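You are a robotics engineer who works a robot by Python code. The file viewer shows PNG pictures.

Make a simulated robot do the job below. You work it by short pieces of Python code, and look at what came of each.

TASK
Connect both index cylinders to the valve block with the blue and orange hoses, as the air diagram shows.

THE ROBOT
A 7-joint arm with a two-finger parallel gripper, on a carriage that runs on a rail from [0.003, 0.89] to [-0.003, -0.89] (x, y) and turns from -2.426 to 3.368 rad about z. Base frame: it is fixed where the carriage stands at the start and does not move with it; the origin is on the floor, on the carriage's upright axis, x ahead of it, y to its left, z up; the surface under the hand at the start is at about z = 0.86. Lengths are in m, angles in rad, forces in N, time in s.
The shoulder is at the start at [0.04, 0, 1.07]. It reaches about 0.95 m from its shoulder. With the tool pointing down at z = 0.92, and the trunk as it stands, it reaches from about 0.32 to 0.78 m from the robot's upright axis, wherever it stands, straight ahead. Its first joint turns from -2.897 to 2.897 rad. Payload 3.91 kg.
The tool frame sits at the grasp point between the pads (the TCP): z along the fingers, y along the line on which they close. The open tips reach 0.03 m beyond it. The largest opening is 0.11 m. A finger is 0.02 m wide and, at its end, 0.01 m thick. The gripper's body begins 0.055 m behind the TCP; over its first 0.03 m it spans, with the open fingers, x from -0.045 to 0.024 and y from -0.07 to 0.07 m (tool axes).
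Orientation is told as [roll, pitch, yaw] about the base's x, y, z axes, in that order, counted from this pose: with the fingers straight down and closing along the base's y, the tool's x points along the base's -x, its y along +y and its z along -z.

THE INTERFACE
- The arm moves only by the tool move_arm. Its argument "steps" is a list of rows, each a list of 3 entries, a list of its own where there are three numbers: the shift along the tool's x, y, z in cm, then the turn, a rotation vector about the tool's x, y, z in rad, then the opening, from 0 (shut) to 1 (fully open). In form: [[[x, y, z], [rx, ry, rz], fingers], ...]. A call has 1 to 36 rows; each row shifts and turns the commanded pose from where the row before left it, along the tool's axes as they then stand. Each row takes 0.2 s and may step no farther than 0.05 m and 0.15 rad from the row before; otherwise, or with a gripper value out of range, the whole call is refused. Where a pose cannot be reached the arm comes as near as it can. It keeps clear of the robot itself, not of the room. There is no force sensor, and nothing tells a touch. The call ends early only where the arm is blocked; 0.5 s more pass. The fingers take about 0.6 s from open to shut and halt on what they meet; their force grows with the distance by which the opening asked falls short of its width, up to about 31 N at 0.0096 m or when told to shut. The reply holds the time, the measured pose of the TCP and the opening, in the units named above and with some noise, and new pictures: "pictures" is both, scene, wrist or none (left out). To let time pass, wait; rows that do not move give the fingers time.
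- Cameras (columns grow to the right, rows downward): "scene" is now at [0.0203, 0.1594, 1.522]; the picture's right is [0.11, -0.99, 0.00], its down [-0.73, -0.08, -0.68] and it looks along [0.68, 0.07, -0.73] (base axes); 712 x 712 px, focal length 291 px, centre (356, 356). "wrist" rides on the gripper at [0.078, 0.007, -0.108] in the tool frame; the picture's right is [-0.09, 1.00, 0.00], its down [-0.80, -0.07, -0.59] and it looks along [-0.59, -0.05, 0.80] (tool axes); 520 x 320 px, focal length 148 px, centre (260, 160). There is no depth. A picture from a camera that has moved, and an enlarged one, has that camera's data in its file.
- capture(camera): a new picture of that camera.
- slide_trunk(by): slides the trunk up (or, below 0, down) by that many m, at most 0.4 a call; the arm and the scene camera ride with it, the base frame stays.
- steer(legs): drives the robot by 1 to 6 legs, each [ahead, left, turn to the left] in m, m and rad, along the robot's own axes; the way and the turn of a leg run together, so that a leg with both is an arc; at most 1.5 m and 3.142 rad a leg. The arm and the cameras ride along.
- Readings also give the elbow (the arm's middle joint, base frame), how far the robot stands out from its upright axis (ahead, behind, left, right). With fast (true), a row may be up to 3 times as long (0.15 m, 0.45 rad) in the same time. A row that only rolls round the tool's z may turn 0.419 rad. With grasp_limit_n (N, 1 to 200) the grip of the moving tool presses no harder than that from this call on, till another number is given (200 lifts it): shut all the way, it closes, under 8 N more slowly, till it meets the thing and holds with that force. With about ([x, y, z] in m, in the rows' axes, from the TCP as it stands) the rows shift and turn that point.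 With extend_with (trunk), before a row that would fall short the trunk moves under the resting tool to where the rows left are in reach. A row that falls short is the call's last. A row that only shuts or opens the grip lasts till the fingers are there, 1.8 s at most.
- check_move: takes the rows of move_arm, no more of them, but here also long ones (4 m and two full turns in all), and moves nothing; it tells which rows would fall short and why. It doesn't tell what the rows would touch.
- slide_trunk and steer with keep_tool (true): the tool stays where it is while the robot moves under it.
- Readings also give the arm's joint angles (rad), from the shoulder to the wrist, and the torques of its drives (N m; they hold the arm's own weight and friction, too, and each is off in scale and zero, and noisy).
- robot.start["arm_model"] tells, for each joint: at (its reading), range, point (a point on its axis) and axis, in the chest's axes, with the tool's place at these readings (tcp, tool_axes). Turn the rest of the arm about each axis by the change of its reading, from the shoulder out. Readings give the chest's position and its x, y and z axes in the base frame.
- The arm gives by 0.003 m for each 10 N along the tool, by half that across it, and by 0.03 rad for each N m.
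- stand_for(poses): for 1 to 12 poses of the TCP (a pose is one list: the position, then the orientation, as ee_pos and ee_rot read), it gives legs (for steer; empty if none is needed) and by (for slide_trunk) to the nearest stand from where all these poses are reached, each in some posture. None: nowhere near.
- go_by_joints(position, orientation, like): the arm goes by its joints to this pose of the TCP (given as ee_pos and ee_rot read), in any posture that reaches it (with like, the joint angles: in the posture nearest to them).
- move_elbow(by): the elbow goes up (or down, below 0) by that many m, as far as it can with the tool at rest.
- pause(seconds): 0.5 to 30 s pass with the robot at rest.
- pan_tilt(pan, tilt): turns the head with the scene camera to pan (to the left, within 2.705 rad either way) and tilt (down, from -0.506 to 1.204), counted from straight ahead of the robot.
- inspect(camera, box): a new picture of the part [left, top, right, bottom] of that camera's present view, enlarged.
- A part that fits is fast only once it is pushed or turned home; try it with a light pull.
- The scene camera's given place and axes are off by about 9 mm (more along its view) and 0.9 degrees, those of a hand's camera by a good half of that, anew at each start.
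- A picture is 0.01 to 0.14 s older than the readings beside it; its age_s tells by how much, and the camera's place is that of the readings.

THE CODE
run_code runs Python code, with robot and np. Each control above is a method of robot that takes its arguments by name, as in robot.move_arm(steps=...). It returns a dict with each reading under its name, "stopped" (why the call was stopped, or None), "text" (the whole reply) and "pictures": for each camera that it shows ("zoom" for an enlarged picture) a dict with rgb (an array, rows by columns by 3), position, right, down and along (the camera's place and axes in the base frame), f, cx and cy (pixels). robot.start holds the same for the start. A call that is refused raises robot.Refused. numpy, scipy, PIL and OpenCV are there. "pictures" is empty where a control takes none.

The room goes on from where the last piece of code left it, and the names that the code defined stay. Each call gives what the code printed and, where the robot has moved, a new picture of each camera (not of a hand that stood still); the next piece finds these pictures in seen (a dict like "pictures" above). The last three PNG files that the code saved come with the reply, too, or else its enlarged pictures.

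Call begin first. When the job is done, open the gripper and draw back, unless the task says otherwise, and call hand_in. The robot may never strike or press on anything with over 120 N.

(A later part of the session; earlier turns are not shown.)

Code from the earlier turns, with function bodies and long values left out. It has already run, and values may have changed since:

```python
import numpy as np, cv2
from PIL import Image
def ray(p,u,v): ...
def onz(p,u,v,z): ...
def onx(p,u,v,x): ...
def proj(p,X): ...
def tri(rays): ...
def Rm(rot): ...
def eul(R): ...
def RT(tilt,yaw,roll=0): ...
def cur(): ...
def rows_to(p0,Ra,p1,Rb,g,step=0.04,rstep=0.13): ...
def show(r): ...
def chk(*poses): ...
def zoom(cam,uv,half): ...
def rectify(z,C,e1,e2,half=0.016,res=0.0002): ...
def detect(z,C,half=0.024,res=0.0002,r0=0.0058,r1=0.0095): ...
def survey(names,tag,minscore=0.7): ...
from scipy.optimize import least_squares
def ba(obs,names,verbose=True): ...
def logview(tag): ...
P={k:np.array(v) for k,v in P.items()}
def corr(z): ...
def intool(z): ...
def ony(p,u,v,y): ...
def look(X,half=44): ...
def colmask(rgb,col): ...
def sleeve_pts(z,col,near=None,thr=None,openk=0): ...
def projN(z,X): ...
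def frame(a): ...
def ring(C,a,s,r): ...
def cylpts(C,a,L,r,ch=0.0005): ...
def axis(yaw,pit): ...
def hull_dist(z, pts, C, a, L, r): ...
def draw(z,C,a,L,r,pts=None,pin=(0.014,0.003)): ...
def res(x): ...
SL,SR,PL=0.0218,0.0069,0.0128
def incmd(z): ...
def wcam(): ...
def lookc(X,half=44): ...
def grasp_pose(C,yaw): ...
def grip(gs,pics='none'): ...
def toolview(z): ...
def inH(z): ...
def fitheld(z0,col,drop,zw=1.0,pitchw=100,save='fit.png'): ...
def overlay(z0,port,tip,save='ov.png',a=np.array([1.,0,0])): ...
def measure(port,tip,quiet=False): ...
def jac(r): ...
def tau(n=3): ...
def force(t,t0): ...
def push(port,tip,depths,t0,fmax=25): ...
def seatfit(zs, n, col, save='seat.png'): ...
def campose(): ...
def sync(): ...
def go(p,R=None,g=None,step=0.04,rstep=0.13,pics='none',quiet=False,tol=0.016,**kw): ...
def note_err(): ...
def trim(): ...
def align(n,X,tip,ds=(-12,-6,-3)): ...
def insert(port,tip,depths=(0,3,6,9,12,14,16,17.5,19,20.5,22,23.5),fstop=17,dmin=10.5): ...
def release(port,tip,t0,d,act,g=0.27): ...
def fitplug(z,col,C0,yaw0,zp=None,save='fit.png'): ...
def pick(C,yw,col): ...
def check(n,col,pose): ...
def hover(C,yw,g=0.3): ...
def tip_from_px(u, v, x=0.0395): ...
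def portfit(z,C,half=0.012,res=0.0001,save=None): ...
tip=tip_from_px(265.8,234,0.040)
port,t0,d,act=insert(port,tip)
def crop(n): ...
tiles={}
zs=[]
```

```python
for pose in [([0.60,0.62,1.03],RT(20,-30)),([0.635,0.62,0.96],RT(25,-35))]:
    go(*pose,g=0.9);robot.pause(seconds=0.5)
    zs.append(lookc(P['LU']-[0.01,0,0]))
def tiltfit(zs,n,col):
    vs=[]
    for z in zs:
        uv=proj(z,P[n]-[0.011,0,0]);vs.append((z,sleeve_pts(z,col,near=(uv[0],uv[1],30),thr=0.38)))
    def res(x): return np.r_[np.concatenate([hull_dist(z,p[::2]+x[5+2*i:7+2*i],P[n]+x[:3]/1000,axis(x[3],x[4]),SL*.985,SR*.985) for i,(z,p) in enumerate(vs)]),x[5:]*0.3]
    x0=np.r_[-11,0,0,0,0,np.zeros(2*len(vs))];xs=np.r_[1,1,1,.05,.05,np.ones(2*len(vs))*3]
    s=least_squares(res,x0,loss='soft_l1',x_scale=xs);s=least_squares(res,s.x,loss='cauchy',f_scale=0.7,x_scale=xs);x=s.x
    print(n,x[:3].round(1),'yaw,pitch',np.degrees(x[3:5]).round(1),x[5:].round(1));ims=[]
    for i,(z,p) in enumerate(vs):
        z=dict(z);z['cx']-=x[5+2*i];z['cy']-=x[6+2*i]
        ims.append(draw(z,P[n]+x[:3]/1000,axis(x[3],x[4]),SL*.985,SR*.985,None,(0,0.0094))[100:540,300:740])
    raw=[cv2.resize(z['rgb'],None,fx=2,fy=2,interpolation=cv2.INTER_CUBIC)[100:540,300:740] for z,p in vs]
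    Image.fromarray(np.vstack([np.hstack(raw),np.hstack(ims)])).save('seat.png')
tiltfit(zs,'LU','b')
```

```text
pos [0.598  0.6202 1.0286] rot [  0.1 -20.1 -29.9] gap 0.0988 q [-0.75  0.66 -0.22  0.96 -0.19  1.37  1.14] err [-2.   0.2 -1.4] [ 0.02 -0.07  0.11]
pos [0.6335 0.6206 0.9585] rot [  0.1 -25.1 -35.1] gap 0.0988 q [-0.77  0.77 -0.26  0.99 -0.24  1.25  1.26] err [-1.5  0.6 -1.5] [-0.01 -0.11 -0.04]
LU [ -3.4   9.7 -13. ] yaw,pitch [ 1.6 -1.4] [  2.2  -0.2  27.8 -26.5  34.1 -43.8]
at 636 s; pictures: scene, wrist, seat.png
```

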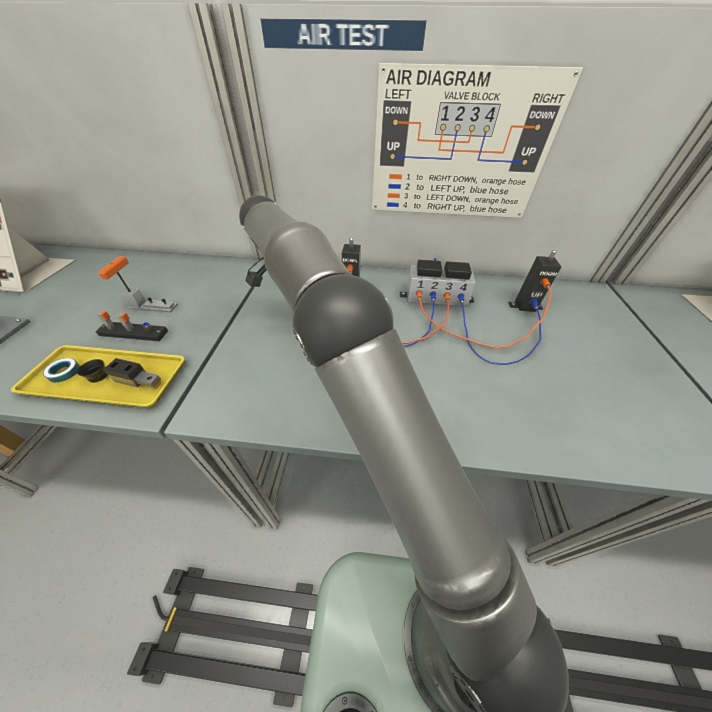

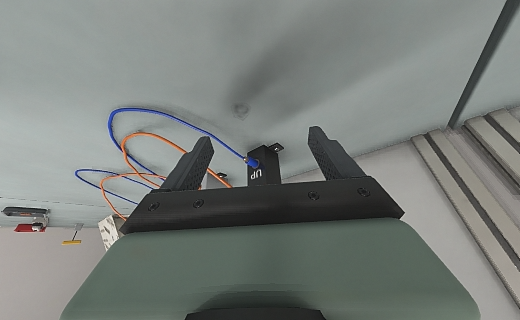

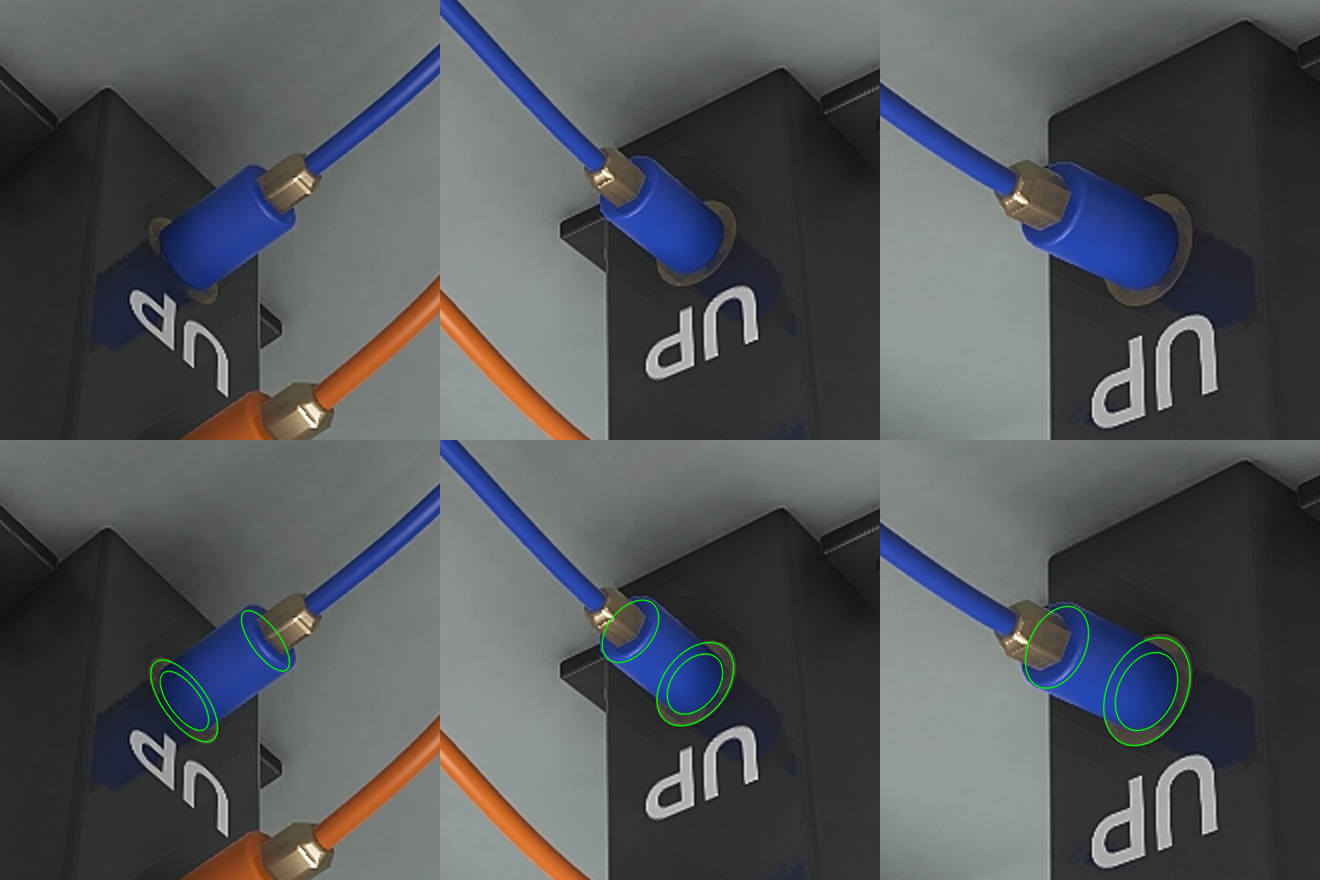

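```python
vs=[(z,sleeve_pts(z,'b',near=(*proj(z,P['LU']-[0.011,0,0]),30),thr=0.33)) for z in zs]
def res(x): return np.concatenate([hull_dist(z,p[::2]+x[3+2*i:5+2*i],P['LU']-[0.011,0,0],axis(x[0],x[1]),SL*x[2],SR*x[2]) for i,(z,p) in enumerate(vs)])
xs=np.r_[.05,.05,.02,np.ones(6)*3]
s=least_squares(res,np.r_[0,0,.98,np.zeros(6)],loss='soft_l1',x_scale=xs);s=least_squares(res,s.x,loss='cauchy',f_scale=0.7,x_scale=xs)
print('LU yaw,pitch',np.degrees(s.x[:2]).round(1),s.x[2:].round(2))
go([0.56,0.60,1.06],RT(15,-15),g=1.0)
go([0.46,0.35,1.12],RT(5,0))
go([0.42,0.0,1.14],RT(0,0))
r=robot.pause(seconds=3);show(r)
zf=robot.inspect(camera='scene',box=[325,200,575,400])
```

```text
LU yaw,pitch [0.5 0.5] [ 0.98 -0.93 -6.32 -2.74 -0.25 -3.3  -5.6 ]
pos [0.5563 0.599  1.0588] rot [  0.3 -15.1 -14.7] gap 0.1099 q [-0.7   0.48 -0.13  1.15 -0.14  1.34  0.87] err [-3.7 -1.  -1.2] [ 0.24 -0.19  0.35]
pos [0.4605 0.3482 1.1203] rot [ 0.1 -5.2 -0.1] gap 0.1099 q [-0.38  0.02 -0.21  1.59 -0.01  1.44  0.17] err [ 0.5 -1.8  0.3] [ 0.06 -0.16 -0.11]
pos [ 0.4201 -0.0018  1.1391] rot [0.2 0.2 0.3] gap 0.1099 q [ 0.13  0.25 -0.67  1.3   0.16  1.65 -0.77] err [ 0.1 -1.8 -0.9] [0.17 0.17 0.34]
t 644.2 pos [ 0.4204 -0.0015  1.1389] rot [0.1 0.2 0.2] gap 0.1099 stop None
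  q [0.124, 0.251, -0.667, 1.302, 0.154, 1.642, -0.77] tau [-0.81, -16.29, -1.99, -10.24, -0.19, 0.42, 0.03] elbow [0.1603, 0.2421, 1.2819]
at 644 s; pictures: scene, wrist, 1489_zoom.png
```

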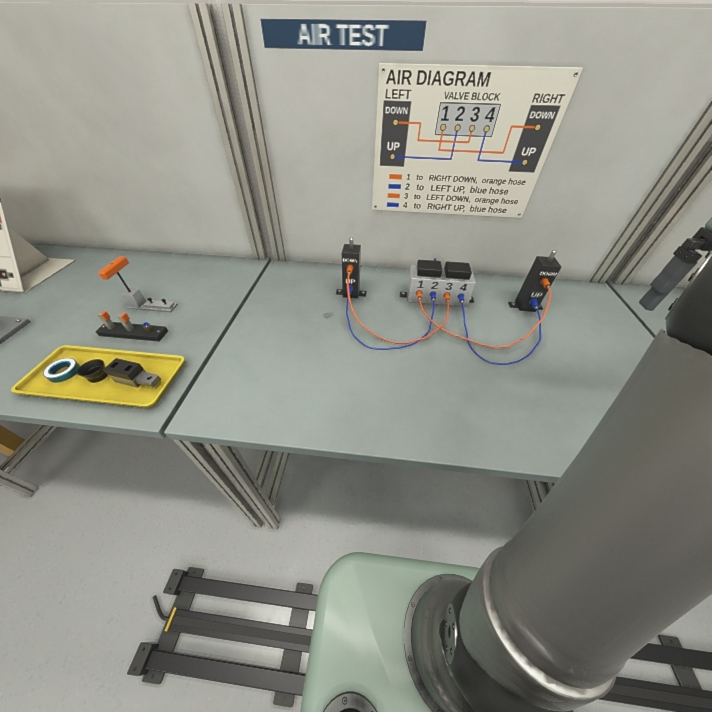

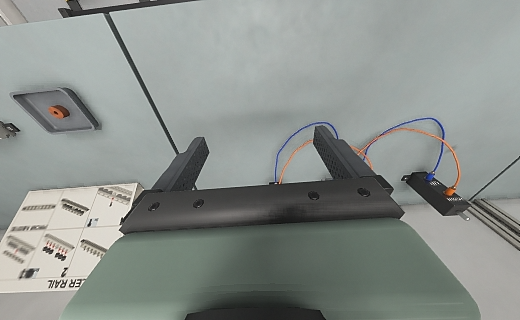

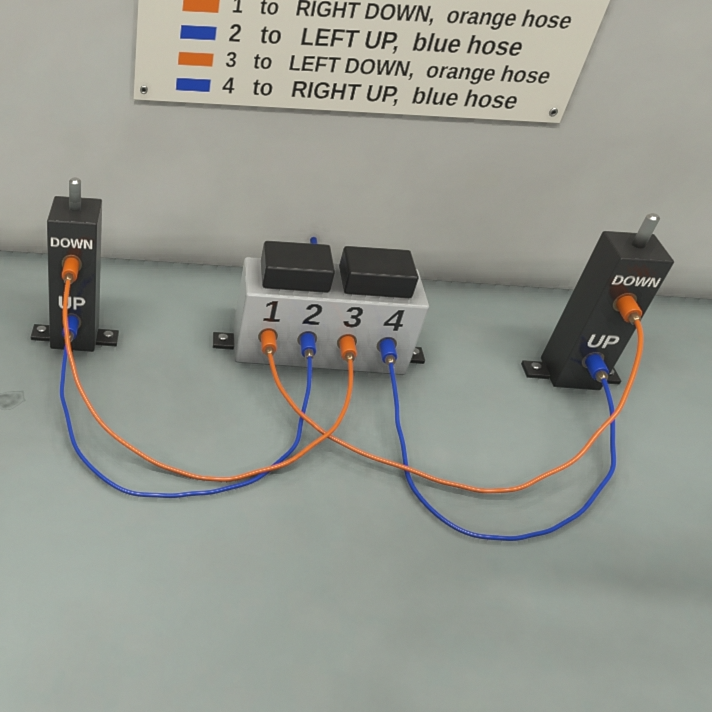

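Request:
hand_in()

```text
Handed in.
```

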